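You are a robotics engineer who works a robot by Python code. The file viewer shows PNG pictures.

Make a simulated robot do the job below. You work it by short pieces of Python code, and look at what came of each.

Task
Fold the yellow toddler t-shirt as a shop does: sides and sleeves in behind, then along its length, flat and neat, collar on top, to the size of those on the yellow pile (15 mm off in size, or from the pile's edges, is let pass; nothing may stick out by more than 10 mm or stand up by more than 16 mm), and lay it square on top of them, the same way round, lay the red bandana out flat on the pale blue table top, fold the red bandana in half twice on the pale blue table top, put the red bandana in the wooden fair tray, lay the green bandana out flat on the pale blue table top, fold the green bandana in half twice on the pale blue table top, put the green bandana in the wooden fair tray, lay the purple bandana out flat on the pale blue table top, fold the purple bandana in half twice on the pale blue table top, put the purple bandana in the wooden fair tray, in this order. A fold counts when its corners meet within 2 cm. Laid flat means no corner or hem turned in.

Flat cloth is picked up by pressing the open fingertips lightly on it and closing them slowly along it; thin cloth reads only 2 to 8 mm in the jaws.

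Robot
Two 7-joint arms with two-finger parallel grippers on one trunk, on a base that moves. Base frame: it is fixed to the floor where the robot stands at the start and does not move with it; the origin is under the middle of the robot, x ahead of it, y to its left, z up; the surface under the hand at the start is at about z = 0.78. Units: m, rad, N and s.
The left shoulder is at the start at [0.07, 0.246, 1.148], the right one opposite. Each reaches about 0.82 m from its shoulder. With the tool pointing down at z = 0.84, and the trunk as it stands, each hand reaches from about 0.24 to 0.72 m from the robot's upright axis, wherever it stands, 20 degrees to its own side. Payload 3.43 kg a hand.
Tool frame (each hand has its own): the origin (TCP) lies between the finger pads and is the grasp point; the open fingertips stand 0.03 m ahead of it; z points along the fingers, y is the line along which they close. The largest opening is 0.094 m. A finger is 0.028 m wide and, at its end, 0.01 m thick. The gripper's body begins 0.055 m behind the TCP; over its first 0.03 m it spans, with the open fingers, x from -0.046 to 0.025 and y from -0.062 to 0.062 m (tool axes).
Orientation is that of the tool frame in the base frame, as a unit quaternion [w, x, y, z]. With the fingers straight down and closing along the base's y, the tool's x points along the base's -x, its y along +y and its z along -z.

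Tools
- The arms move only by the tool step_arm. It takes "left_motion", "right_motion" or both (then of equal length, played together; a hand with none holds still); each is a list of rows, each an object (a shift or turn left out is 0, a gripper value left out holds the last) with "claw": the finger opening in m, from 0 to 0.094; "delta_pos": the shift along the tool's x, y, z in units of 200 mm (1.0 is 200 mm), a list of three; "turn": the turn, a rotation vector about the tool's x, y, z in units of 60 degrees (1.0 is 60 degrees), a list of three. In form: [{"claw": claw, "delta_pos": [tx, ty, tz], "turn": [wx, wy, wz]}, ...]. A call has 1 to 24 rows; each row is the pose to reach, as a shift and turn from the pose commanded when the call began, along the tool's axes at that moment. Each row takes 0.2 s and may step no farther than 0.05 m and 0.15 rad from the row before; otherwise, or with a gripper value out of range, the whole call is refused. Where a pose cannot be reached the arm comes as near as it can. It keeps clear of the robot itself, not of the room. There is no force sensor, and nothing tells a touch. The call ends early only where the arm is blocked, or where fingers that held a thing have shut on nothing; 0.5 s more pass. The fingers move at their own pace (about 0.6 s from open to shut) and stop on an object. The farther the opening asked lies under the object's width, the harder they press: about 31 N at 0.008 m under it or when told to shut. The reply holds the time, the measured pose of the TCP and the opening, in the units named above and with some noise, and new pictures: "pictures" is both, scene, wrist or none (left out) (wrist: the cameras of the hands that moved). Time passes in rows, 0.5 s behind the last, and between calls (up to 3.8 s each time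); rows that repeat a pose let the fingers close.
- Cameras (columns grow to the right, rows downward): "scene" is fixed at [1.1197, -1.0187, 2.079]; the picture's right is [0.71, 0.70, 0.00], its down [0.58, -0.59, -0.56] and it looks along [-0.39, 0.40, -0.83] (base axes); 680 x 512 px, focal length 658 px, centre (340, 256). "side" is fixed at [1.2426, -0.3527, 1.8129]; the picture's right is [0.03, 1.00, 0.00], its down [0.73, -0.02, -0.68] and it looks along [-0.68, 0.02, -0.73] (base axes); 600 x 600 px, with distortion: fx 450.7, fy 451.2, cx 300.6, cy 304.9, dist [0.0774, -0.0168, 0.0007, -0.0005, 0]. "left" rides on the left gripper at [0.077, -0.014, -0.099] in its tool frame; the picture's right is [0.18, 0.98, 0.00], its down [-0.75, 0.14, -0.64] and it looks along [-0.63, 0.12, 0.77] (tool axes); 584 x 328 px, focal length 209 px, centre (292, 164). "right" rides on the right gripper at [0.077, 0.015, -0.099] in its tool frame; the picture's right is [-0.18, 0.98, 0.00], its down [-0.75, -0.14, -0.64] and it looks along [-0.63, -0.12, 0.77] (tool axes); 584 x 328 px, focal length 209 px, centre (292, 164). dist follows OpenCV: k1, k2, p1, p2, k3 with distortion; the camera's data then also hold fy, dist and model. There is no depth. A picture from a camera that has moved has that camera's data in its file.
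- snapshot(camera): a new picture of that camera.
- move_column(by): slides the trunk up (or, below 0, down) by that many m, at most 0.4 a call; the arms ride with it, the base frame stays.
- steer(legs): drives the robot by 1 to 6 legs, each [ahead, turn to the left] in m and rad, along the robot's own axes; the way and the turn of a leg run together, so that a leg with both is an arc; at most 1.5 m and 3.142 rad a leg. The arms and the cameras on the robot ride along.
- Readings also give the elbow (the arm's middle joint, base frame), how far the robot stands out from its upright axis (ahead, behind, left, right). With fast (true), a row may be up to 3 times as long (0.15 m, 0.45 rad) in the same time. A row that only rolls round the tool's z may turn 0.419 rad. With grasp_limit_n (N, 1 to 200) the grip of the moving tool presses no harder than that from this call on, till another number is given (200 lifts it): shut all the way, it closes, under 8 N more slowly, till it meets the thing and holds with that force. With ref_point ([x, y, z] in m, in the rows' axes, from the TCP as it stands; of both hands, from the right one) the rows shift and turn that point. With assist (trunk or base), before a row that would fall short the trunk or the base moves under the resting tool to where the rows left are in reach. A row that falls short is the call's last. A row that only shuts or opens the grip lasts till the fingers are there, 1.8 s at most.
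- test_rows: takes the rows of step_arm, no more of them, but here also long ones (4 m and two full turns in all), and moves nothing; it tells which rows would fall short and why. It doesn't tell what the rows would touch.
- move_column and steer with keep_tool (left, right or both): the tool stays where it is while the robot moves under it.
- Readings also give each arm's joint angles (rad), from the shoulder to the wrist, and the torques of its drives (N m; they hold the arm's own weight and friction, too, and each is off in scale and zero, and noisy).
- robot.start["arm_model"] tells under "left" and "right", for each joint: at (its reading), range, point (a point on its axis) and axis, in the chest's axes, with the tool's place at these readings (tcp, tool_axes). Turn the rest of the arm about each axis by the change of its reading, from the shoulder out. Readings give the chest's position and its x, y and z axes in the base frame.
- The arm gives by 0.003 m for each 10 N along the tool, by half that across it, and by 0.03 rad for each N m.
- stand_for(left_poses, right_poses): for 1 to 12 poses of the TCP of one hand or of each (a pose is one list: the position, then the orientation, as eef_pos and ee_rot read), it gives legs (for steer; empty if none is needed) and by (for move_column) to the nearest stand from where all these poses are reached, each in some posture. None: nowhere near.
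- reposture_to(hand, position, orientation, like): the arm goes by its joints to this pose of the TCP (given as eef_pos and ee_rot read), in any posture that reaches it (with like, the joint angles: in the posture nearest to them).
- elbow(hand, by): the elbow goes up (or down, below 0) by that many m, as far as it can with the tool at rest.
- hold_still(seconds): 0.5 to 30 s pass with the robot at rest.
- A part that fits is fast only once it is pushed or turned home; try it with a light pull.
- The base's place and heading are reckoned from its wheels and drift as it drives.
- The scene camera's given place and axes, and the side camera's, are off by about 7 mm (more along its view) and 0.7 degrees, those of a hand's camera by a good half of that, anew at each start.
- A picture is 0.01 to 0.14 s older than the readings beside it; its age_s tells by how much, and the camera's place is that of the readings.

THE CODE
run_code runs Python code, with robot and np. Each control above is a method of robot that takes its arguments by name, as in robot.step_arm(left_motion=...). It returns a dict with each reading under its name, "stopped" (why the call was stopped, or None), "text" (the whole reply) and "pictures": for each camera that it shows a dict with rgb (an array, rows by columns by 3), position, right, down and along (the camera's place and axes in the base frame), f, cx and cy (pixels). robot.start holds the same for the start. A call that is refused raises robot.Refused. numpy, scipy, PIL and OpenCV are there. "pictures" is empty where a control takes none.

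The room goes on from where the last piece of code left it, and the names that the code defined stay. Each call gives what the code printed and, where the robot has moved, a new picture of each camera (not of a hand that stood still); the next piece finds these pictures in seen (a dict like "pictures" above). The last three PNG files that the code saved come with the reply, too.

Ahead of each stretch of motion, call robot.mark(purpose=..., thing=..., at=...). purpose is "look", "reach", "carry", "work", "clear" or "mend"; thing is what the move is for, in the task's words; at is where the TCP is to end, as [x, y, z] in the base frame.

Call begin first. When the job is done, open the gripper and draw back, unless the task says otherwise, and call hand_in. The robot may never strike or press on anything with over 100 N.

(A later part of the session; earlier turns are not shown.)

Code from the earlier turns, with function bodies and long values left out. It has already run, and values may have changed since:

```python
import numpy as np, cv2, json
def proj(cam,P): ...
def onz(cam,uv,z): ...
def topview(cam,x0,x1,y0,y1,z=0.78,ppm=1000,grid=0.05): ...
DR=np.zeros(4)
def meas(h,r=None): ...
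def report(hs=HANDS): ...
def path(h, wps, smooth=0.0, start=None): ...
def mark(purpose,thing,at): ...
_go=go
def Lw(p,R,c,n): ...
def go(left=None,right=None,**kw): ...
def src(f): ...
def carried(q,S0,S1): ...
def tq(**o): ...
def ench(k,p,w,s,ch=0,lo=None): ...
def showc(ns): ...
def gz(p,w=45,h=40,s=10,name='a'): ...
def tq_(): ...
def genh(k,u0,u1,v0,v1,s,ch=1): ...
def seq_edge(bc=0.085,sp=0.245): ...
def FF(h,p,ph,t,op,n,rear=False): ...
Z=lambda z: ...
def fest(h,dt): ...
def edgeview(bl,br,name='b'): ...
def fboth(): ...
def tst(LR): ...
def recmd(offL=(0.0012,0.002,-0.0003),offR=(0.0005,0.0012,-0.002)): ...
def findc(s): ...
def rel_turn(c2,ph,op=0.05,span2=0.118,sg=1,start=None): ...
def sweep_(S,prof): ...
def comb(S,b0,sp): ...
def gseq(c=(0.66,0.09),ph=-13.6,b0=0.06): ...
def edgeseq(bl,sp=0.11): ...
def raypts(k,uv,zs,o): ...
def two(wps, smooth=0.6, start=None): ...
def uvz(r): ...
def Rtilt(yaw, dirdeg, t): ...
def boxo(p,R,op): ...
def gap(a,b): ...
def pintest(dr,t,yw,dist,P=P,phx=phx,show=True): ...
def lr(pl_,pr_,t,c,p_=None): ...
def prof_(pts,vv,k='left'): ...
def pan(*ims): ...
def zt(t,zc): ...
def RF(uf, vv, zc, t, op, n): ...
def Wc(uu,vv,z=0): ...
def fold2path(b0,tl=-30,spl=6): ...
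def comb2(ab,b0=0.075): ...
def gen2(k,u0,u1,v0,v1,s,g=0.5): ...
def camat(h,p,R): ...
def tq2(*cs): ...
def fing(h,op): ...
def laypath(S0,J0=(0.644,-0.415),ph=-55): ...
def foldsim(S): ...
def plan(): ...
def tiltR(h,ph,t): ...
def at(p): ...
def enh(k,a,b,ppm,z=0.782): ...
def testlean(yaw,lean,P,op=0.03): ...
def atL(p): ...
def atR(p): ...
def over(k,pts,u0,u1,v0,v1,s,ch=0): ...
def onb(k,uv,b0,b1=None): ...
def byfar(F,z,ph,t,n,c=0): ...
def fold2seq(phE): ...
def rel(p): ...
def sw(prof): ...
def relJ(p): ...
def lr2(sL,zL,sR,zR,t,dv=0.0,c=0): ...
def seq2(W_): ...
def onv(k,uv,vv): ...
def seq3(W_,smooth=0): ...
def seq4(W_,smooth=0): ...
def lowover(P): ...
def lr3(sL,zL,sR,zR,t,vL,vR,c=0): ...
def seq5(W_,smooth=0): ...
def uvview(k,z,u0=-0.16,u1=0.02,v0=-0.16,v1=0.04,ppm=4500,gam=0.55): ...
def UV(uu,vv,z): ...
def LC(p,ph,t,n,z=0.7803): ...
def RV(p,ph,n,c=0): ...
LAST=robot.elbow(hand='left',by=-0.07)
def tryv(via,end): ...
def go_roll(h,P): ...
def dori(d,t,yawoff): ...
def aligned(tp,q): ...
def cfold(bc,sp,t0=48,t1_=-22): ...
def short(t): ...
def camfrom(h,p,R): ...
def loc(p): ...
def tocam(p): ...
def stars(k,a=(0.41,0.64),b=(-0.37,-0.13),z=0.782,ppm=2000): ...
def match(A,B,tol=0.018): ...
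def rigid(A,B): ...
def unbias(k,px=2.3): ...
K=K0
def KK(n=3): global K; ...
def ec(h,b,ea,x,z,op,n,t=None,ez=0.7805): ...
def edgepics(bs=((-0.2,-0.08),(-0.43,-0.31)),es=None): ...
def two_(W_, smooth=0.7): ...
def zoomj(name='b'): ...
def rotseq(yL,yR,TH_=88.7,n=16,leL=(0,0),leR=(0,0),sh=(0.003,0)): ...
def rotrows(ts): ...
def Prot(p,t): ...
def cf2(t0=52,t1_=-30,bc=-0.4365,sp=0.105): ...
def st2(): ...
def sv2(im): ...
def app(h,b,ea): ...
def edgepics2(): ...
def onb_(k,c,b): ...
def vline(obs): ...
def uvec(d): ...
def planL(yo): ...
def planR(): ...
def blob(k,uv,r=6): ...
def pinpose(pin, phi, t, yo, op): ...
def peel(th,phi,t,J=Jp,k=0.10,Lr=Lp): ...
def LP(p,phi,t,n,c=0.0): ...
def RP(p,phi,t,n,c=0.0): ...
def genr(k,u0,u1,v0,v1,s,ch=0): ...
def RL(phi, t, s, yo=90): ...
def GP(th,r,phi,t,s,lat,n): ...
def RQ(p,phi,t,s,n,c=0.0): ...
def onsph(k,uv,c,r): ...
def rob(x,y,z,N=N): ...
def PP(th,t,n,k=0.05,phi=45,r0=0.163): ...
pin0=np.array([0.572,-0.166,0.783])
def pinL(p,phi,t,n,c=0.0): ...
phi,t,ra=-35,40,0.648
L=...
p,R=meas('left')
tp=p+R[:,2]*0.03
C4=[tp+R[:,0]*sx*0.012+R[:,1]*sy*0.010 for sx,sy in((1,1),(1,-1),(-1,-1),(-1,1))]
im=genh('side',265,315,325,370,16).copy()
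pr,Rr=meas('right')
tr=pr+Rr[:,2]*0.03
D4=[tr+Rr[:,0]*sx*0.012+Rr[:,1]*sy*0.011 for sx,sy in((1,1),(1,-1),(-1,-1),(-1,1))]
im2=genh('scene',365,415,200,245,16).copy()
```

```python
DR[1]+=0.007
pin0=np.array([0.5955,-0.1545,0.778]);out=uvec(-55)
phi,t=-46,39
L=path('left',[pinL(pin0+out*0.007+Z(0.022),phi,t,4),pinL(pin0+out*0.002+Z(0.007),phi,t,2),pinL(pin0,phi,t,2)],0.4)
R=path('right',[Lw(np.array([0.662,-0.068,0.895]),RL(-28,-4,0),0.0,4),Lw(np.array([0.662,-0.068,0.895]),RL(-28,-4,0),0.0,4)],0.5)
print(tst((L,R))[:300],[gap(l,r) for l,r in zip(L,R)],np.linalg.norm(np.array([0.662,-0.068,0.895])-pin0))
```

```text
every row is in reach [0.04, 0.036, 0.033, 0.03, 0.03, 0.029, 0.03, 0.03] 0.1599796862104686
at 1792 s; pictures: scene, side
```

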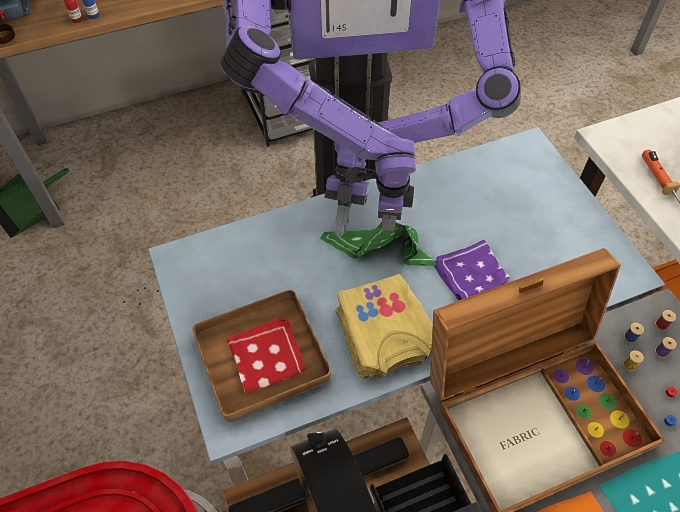

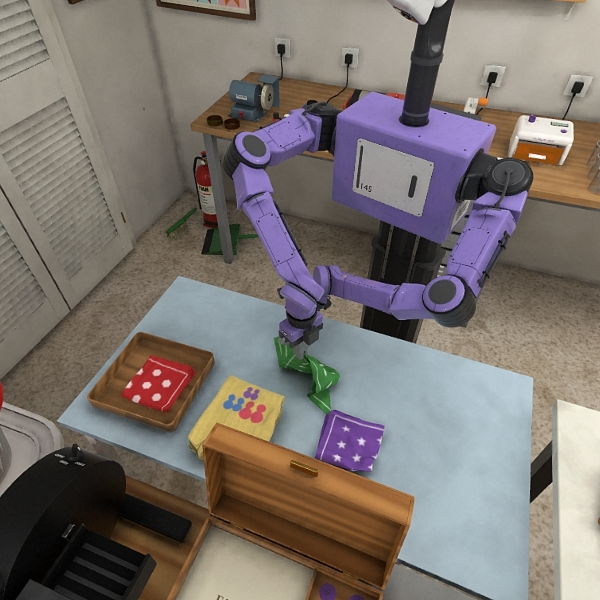

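```python
rt=np.array([0.653,-0.072,0.900])
R=path('right',[Lw(rt,RL(-28,-6,0),0.0,4),Lw(rt,RL(-28,-6,0),0.0,4)],0.5)
print(tst((L,R))[:300],[gap(l,r) for l,r in zip(L,R)])
assert min(gap(l,r) for l,r in zip(L,R))>0.018
mark('work','green bandana',L[-1][0]);go(L,R)
KK(3)
sv2(np.hstack([genh('scene',315,425,205,275,8),genh('side',265,345,330,400,8)]))
sv2(genh('left',200,400,50,190,6))
```

```text
every row is in reach [0.038, 0.032, 0.027, 0.022, 0.021, 0.022, 0.022, 0.021]
left at [ 0.5887 -0.1495  0.813 ] off mm [-1.3 -0.8  2.9] rot [-0.016  0.005 -0.007] grip 0.0 q [ 1.18  0.19  1.14  1.56 -2.52 -0.99  1.74]
right at [ 0.6568 -0.0726  0.9313] off mm [1.  0.9 1.5] rot [-0.009 -0.006 -0.003] grip 0.0023 q [ 1.68  0.1   1.04  1.28 -0.81 -1.36  0.09]
at 1794 s; pictures: scene, right, left, side, p128.png, p129.png
```

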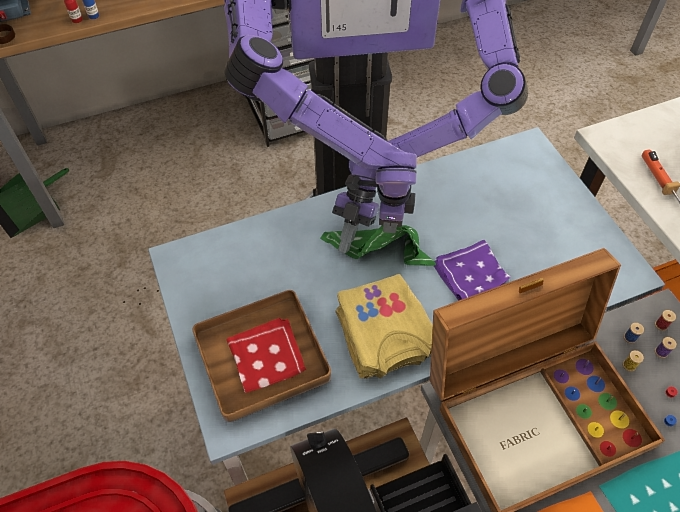

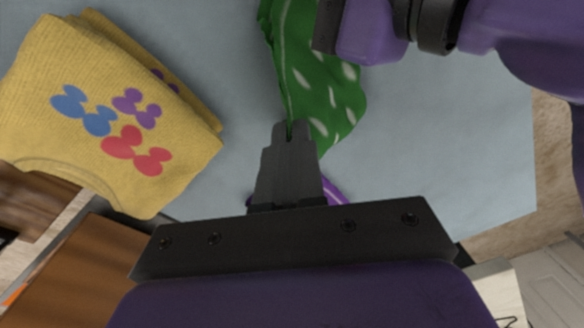

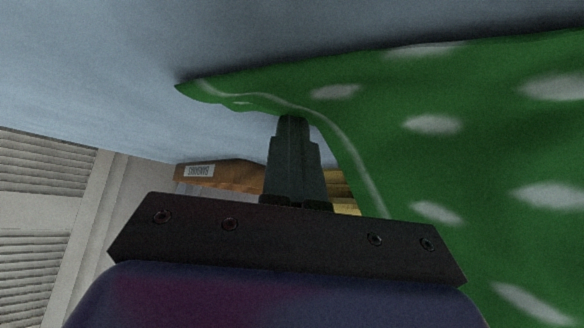

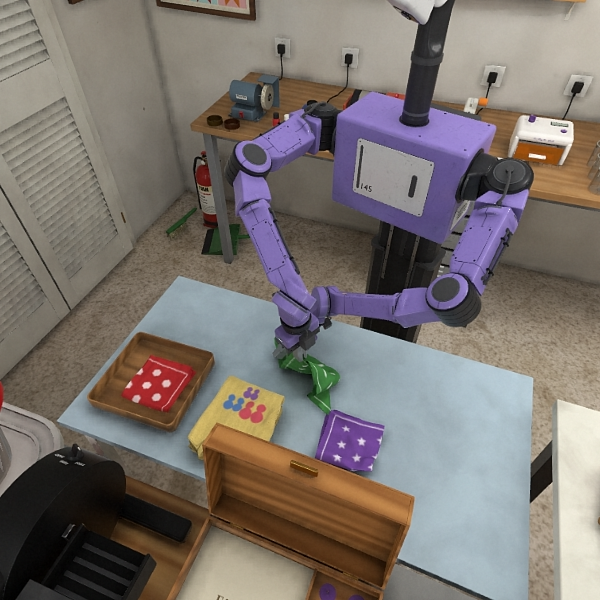

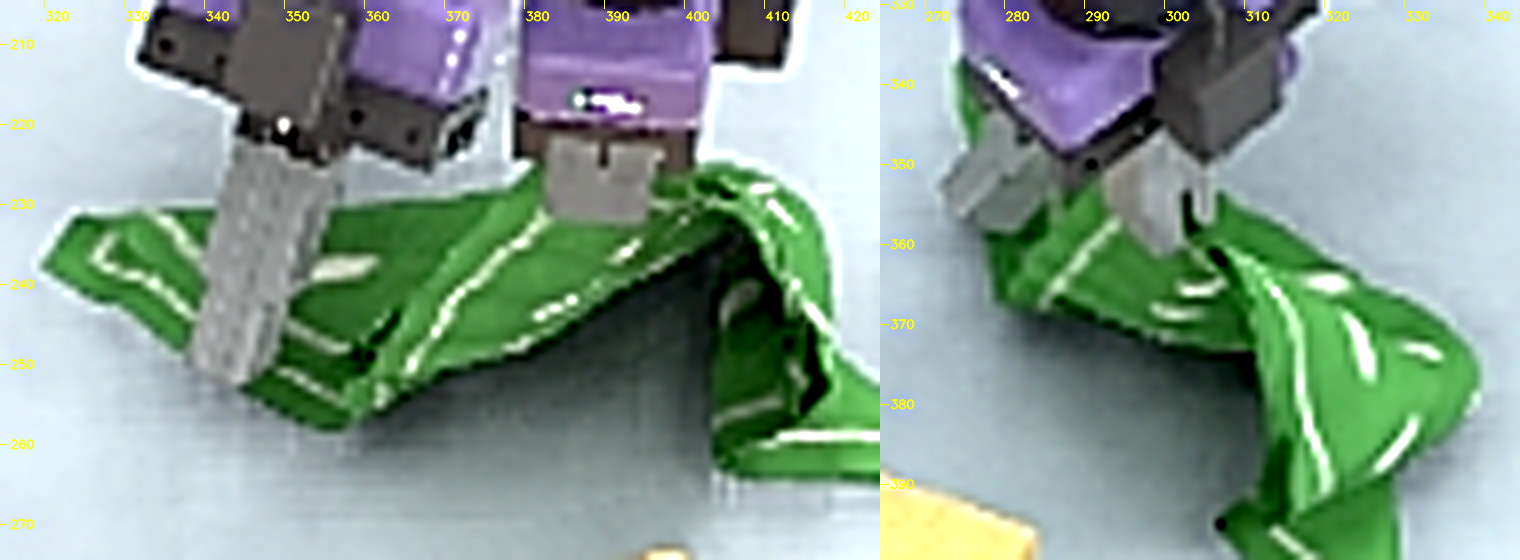

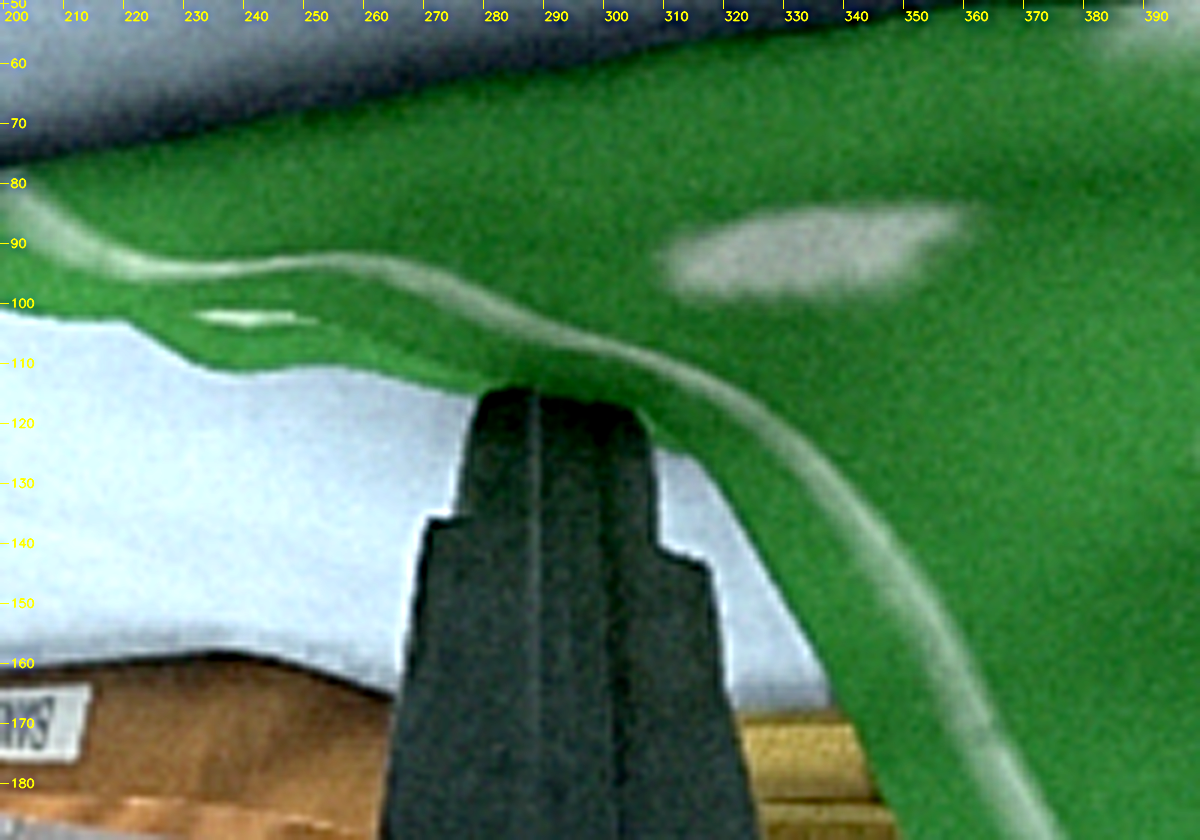

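```python
pin0=np.array([0.5955,-0.1545,0.7765]);dpull=np.array([0.36,0.52,0.775]);dpull/=np.linalg.norm(dpull);pz=np.array([0.5955,-0.1545,0.781])
L=path('left',[pinL(pin0,phi,t,2),pinL(pin0,phi,t,9)])
R=path('right',[Lw(pz+0.162*dpull,RL(-28,-6,0),0.0,4),Lw(pz+0.192*dpull,RL(-28,-6,0),0.0,7)],0.4)
mark('work','green bandana',R[-1][0]);go(L,R,grasp_limit_n=2)
KK(3)
sv2(np.hstack([genh('scene',315,445,185,275,6),genh('side',265,365,315,405,6)]))
sv2(genh('right',190,400,0,190,5))
sv2(genh('left',200,584,20,328,3))
```

```text
left at [ 0.5896 -0.1482  0.813 ] off mm [-0.3  0.5  4.4] rot [-0.014 -0.003 -0.003] grip 0.0 q [ 1.18  0.19  1.14  1.56 -2.52 -0.99  1.74]
right at [ 0.6671 -0.056   0.9589] off mm [-0.3  0.2 -0.7] rot [-0.009  0.002 -0.002] grip 0.0023 q [ 1.71  0.05  1.07  1.21 -0.73 -1.43  0.1 ]
at 1797 s; pictures: scene, right, side, p130.png, p131.png, p132.png
```

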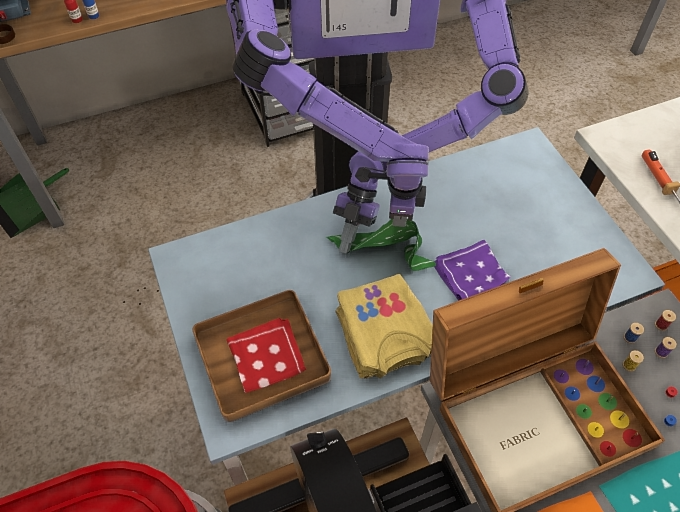

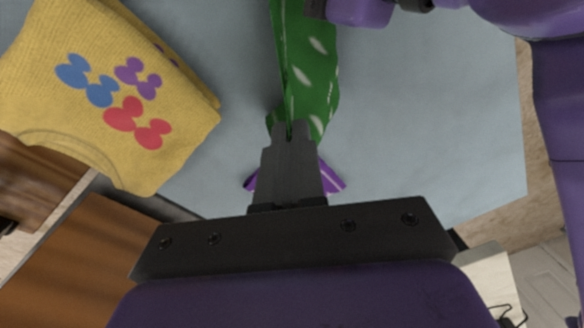

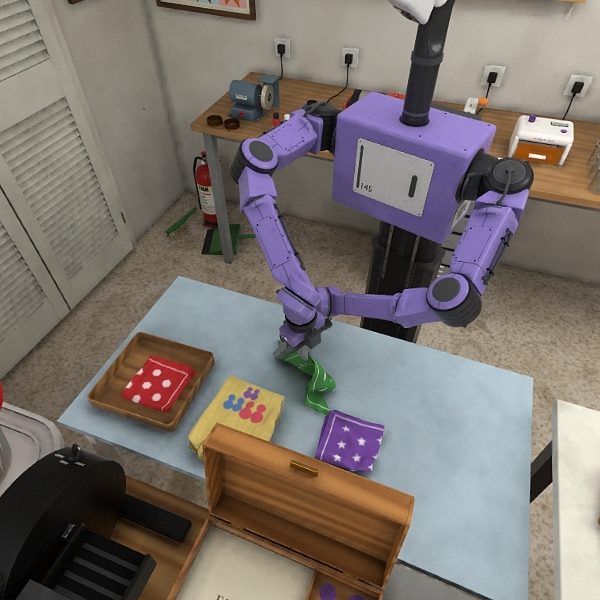

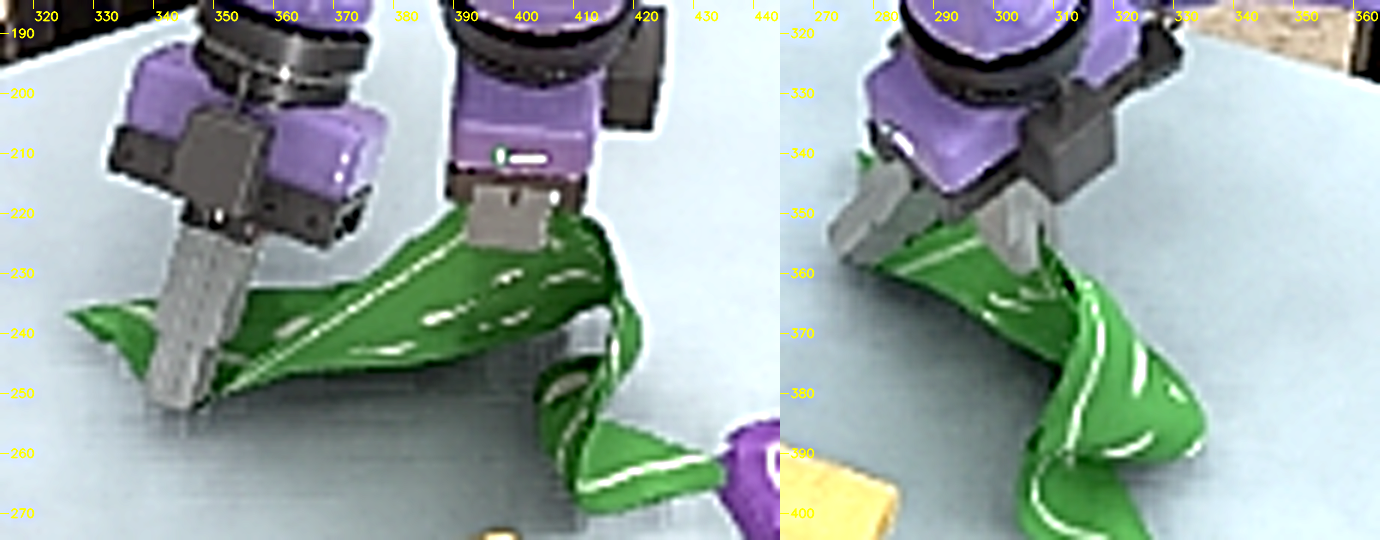

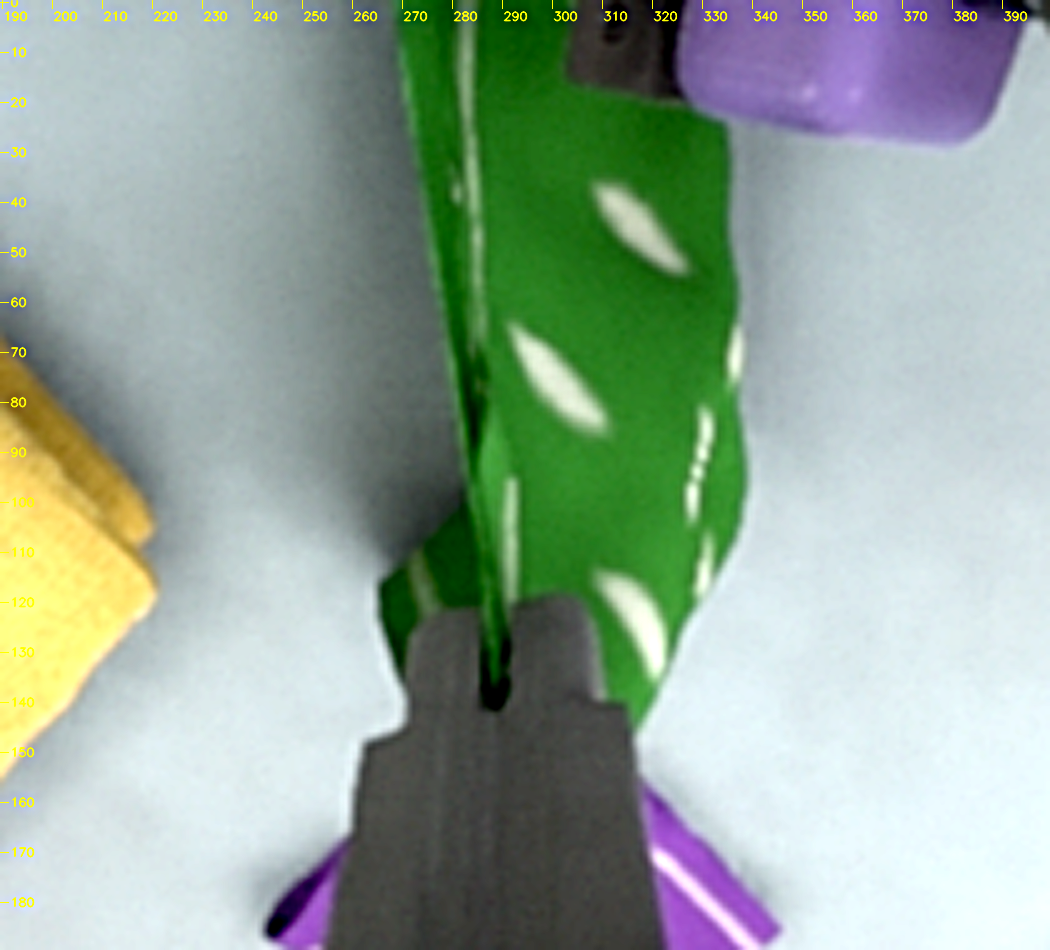

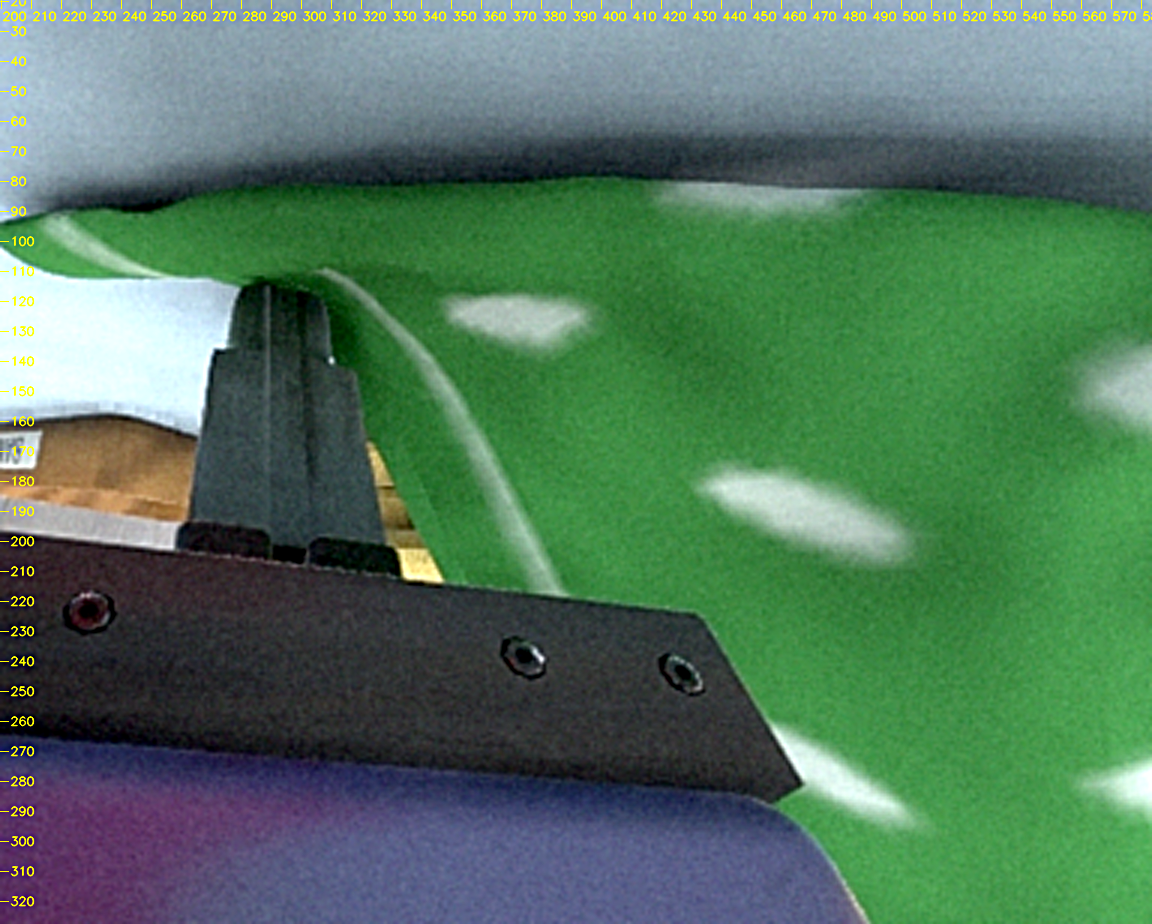

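```python
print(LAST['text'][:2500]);print(src(_go))
sv2(np.hstack([genh('scene',375,430,205,250,14),genh('side',280,335,340,385,14)]))
```

```text
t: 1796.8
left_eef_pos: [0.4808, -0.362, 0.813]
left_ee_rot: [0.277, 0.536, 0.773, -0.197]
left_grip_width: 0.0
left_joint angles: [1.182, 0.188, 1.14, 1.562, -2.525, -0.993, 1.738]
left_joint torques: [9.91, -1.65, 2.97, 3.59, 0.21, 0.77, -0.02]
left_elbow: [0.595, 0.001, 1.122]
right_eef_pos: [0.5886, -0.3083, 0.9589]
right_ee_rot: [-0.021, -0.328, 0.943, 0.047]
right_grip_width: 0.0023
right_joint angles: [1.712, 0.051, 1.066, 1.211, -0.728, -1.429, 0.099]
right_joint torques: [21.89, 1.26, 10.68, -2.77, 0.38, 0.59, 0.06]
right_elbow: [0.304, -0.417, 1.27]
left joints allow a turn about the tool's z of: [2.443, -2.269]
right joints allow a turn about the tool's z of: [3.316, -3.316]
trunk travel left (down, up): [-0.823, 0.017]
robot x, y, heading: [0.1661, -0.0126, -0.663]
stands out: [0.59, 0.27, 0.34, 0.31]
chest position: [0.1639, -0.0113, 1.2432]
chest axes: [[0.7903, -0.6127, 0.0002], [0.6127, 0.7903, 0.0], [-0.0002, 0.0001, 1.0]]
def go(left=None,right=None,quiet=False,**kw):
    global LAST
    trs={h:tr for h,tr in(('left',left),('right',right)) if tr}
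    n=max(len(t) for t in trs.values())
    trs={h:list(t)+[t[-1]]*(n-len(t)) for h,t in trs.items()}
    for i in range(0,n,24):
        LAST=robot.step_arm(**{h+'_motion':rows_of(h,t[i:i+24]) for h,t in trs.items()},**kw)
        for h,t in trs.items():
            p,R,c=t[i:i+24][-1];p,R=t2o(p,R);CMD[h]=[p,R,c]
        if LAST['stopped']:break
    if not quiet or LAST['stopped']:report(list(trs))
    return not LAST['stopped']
at 1797 s; pictures: p133.png
```

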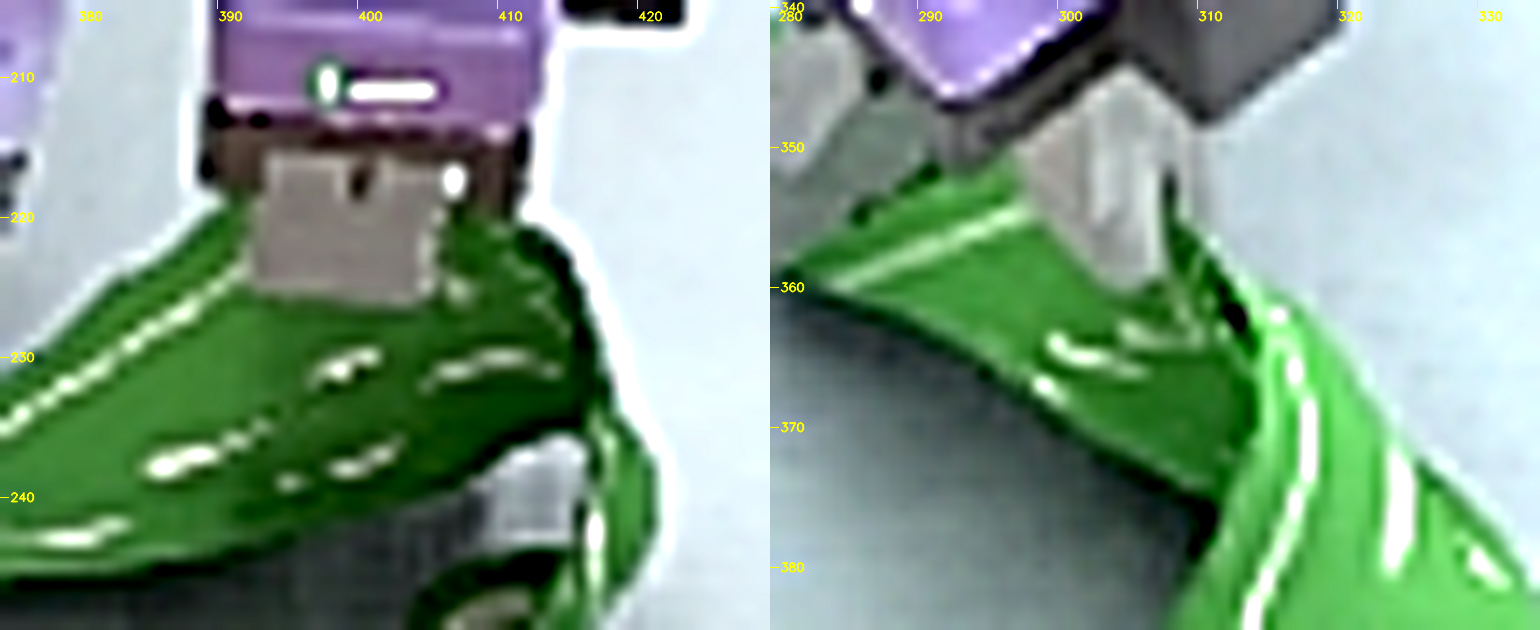

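```python
R=path('right',[Lw(pz+0.193*dpull,RL(-28,-6,0),0.0,4),Lw(pz+0.202*dpull,RL(-28,-6,0),0.0,5)],0.4)
mark('work','green bandana',R[-1][0]);go(None,R,grasp_limit_n=1);report(['left']);print(LAST['right_joint torques'],LAST['left_joint torques'])
KK(3)
sv2(np.hstack([genh('scene',315,445,185,275,6),genh('side',265,365,315,405,6)]))
sv2(np.hstack([genh('scene',375,430,200,245,12),genh('right',245,335,70,160,6)]))
sv2(genh('left',150,450,50,240,4))
```

```text
right at [ 0.6713 -0.0504  0.967 ] off mm [ 0.4  0.5 -0.3] rot [-0.007  0.001 -0.002] grip 0.0023 q [ 1.71  0.04  1.09  1.19 -0.72 -1.46  0.11]
left at [ 0.589  -0.1485  0.813 ] off mm [-1.   0.3  4.4] rot [-0.014 -0.003 -0.003] grip 0.0 q [ 1.18  0.19  1.14  1.56 -2.53 -1.    1.74]
[20.63, 1.44, 9.92, -2.47, 0.2, 0.47, 0.06] [10.52, -1.25, 3.73, 3.23, 0.18, 0.84, 0.0]
at 1799 s; pictures: scene, right, side, p134.png, p135.png, p136.png
```

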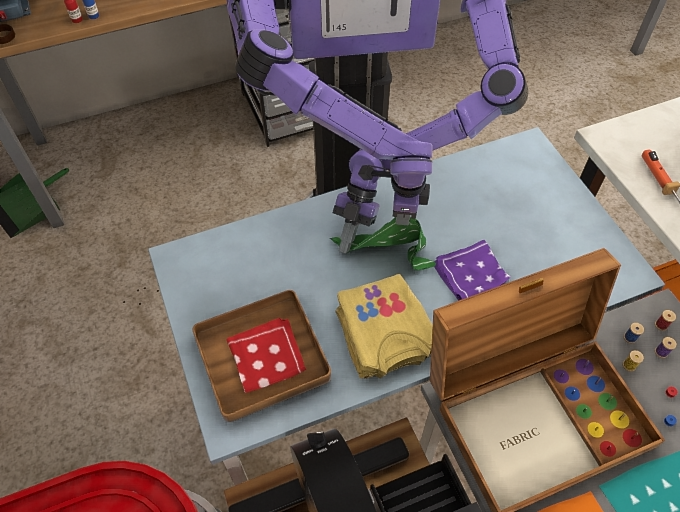

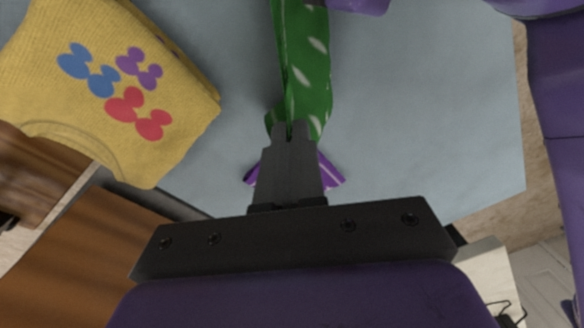

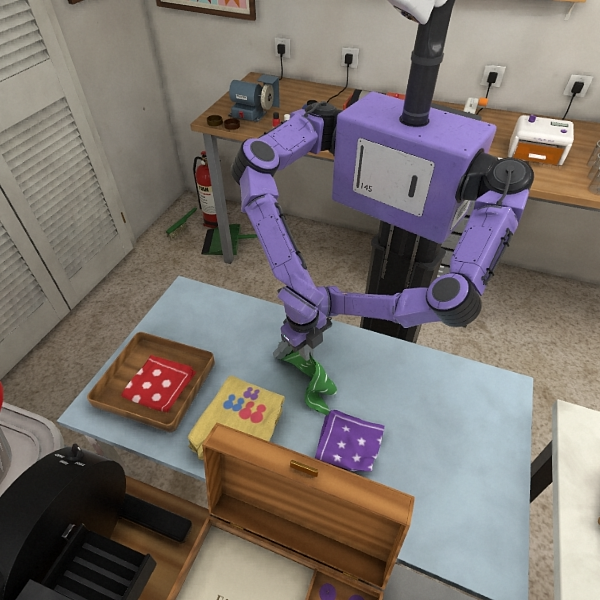

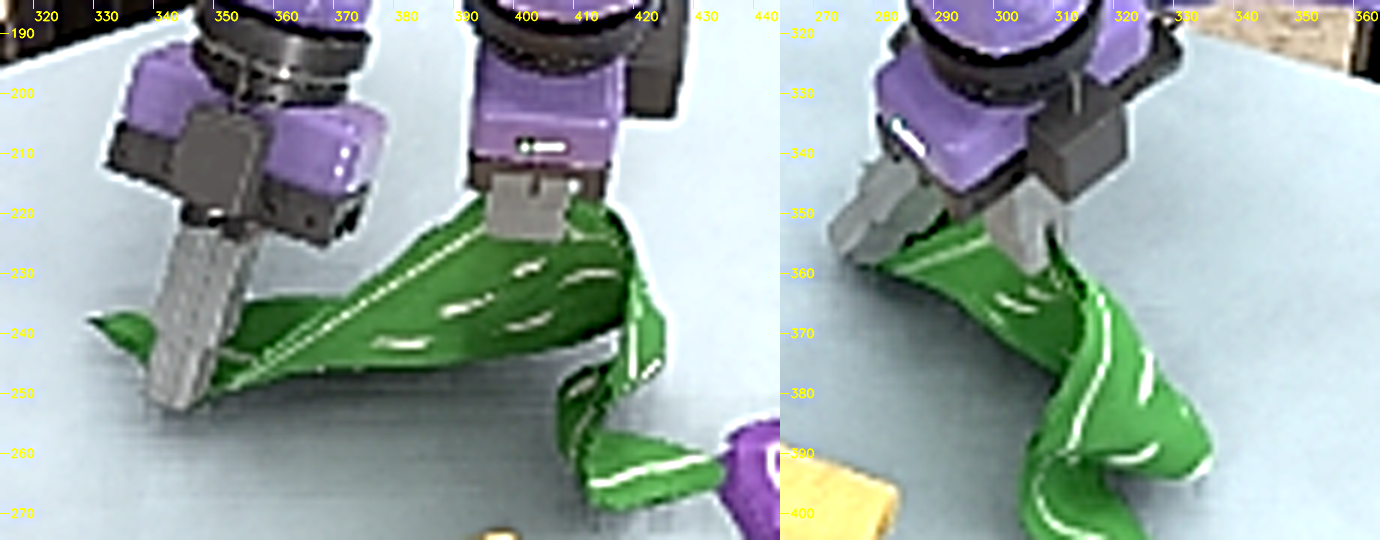

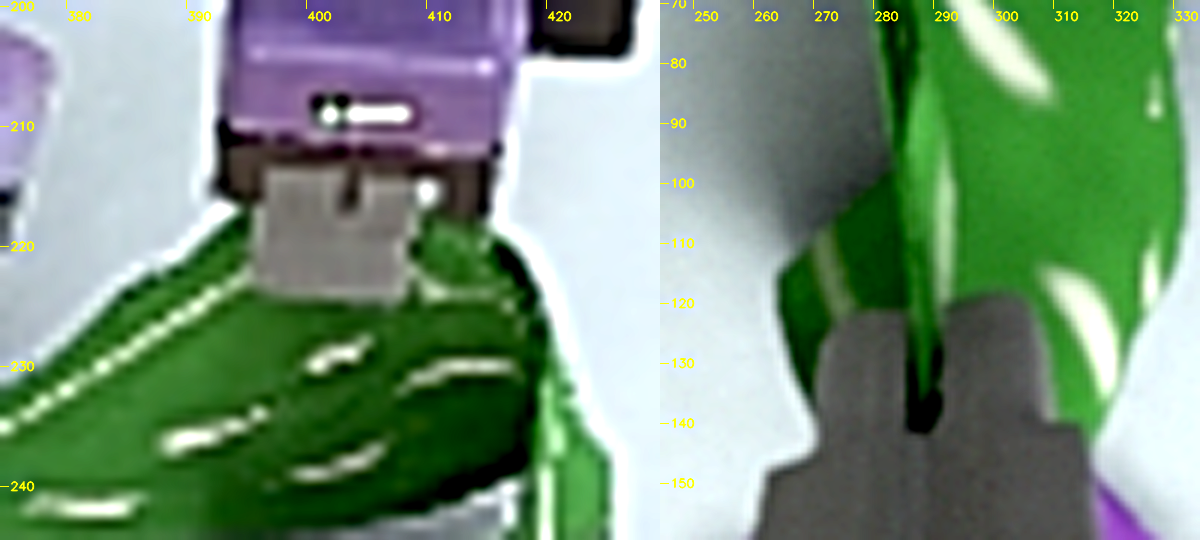

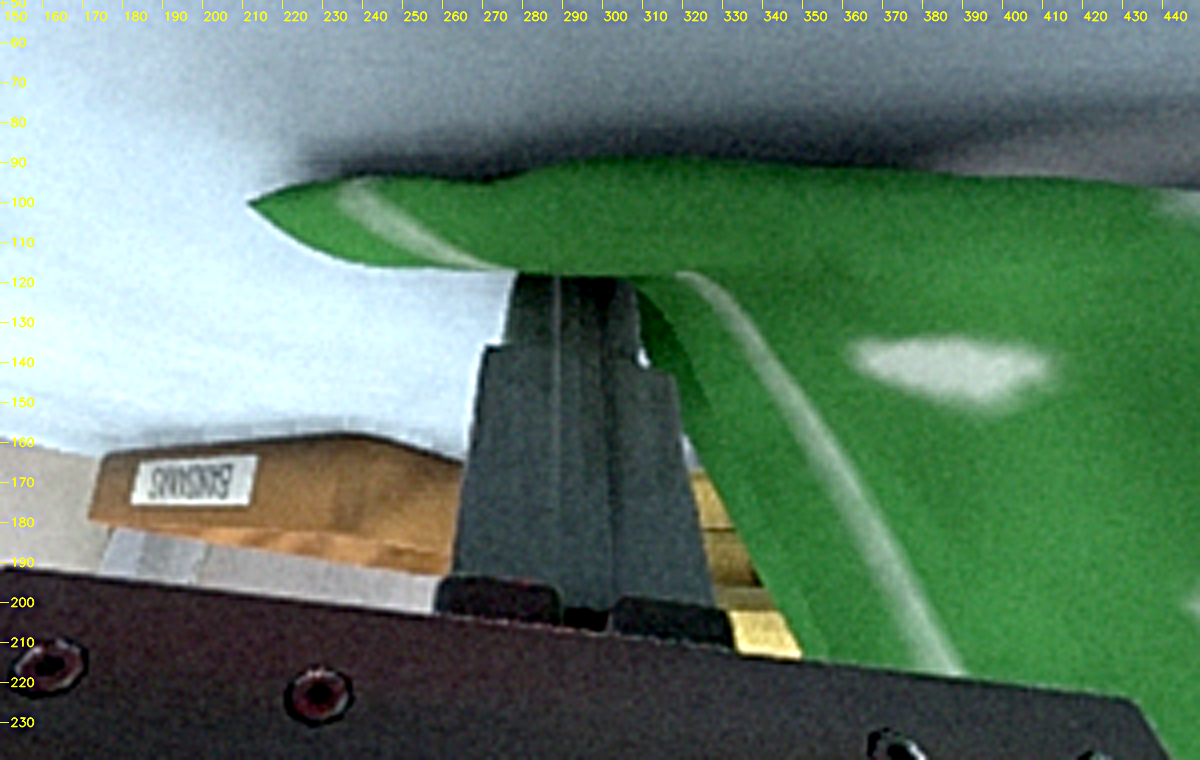

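```python
KK(6)
X_,r=tq(left=(211,100),scene=(328.5,237));print(X_,r,np.linalg.norm(X_-pz))
sv2(np.hstack([genh('scene',320,375,220,262,16),genh('side',265,305,335,377,16)]))
sv2(genh('scene',340,430,205,275,13))
```

```text
[ 0.5478 -0.1792  0.7881] [1.9, 1.9] 0.05418293089156406
at 1799 s; pictures: p137.png, p138.png
```

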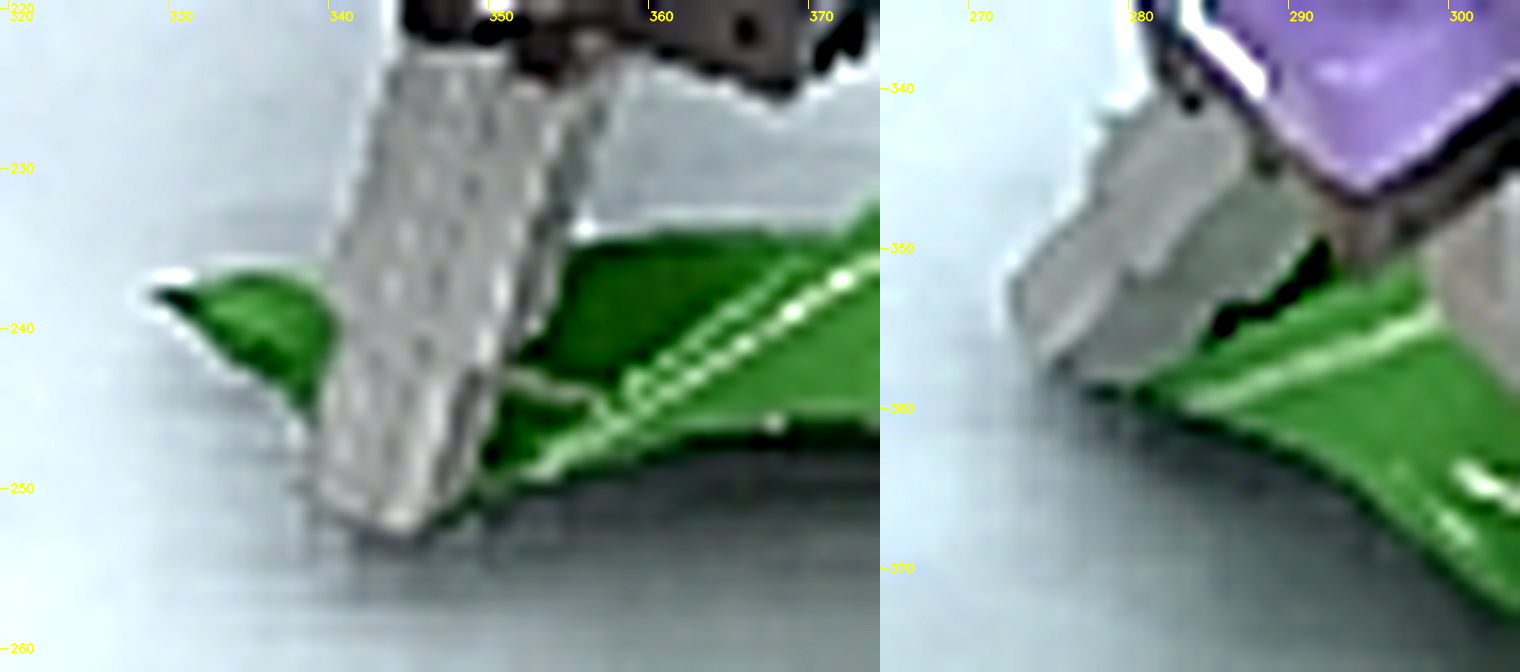

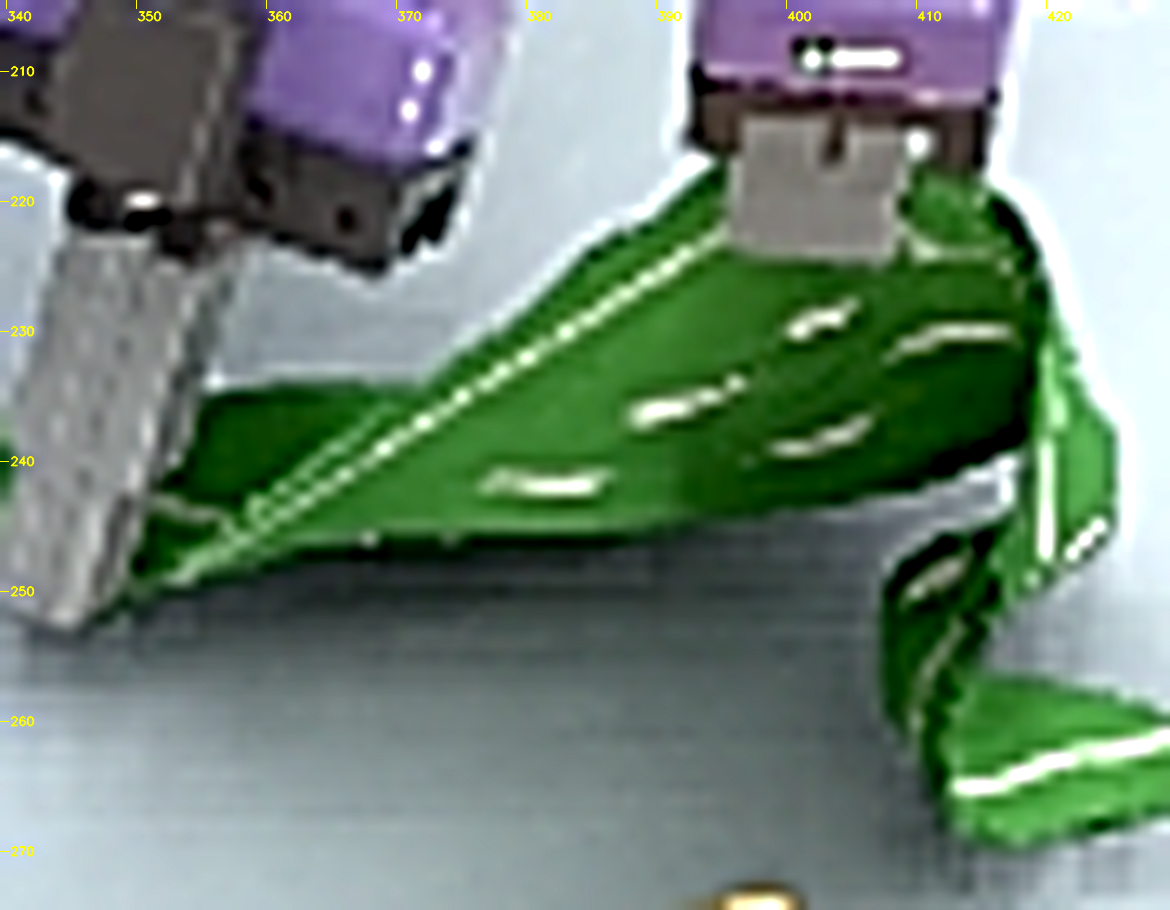

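```python
pz0=np.array([0.5955,-0.1545,0.7785]);pz1=np.array([0.472,-0.178,0.7785])
L=path('left',[pinL(pz0,-46,39,3),pinL(0.5*(pz0+pz1)+np.array([0.003,-0.012,0]),-62,37,7),pinL(pz1,-78,35,7),pinL(pz1,-78,35,2)],0.6)
R=path('right',[Lw(np.array([0.664,-0.066,0.918]),RL(-28,-6,0),0.0,3),Lw(np.array([0.655,-0.125,0.880]),RL(-38,-4,0),0.0,7),Lw(np.array([0.657,-0.185,0.822]),RL(-50,-5,0),0.0,7),Lw(np.array([0.660,-0.192,0.805]),RL(-52,-6,0),0.0,2)],0.6)
print(tst((L,R))[:300],[gap(l,r) for l,r in zip(L,R)][::2])
print([round(float(np.linalg.norm((l[0]+l[1][:,2]*0.03+l[1][:,0]*0.014)-(r[0]+r[1][:,2]*0.03))),3) for l,r in zip(L,R)][::2])
print([round(float(np.linalg.norm(np.array([0.705,0.03,0.783])-(r[0]+r[1][:,2]*0.03))),3) for l,r in zip(L,R)][::2])
assert min(gap(l,r) for l,r in zip(L,R))>0.018
mark('work','green bandana',R[-1][0]);go(L,R,grasp_limit_n=200)
KK(3)
sv2(np.hstack([genh('scene',290,445,185,295,5),genh('side',255,365,295,405,5)]))
sv2(np.vstack([cv2.resize(K[k]['rgb'][:200,60:560],None,fx=2.6,fy=2.6,interpolation=cv2.INTER_CUBIC) for k in ('left','right')]))
```

```text
every row is in reach [0.045, 0.037, 0.037, 0.041, 0.047, 0.045, 0.048, 0.06, 0.073, 0.076]
[0.197, 0.18, 0.172, 0.167, 0.165, 0.164, 0.168, 0.177, 0.189, 0.19]
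[0.175, 0.171, 0.173, 0.178, 0.185, 0.193, 0.201, 0.211, 0.223, 0.228]
left at [ 0.4696 -0.1722  0.8137] off mm [-1.3  0.1  2.6] rot [-0.006  0.003 -0.002] grip 0.0 q [ 1.3   0.08  0.99  1.69 -2.43 -0.75  1.34]
right at [ 0.6621 -0.1948  0.8368] off mm [ 0.2 -0.3  2. ] rot [-0.006 -0.005 -0.002] grip 0.0023 q [ 1.54  0.29  0.92  1.19 -0.9  -1.13  0.16]
at 1804 s; pictures: scene, right, left, side, p139.png, p140.png
```

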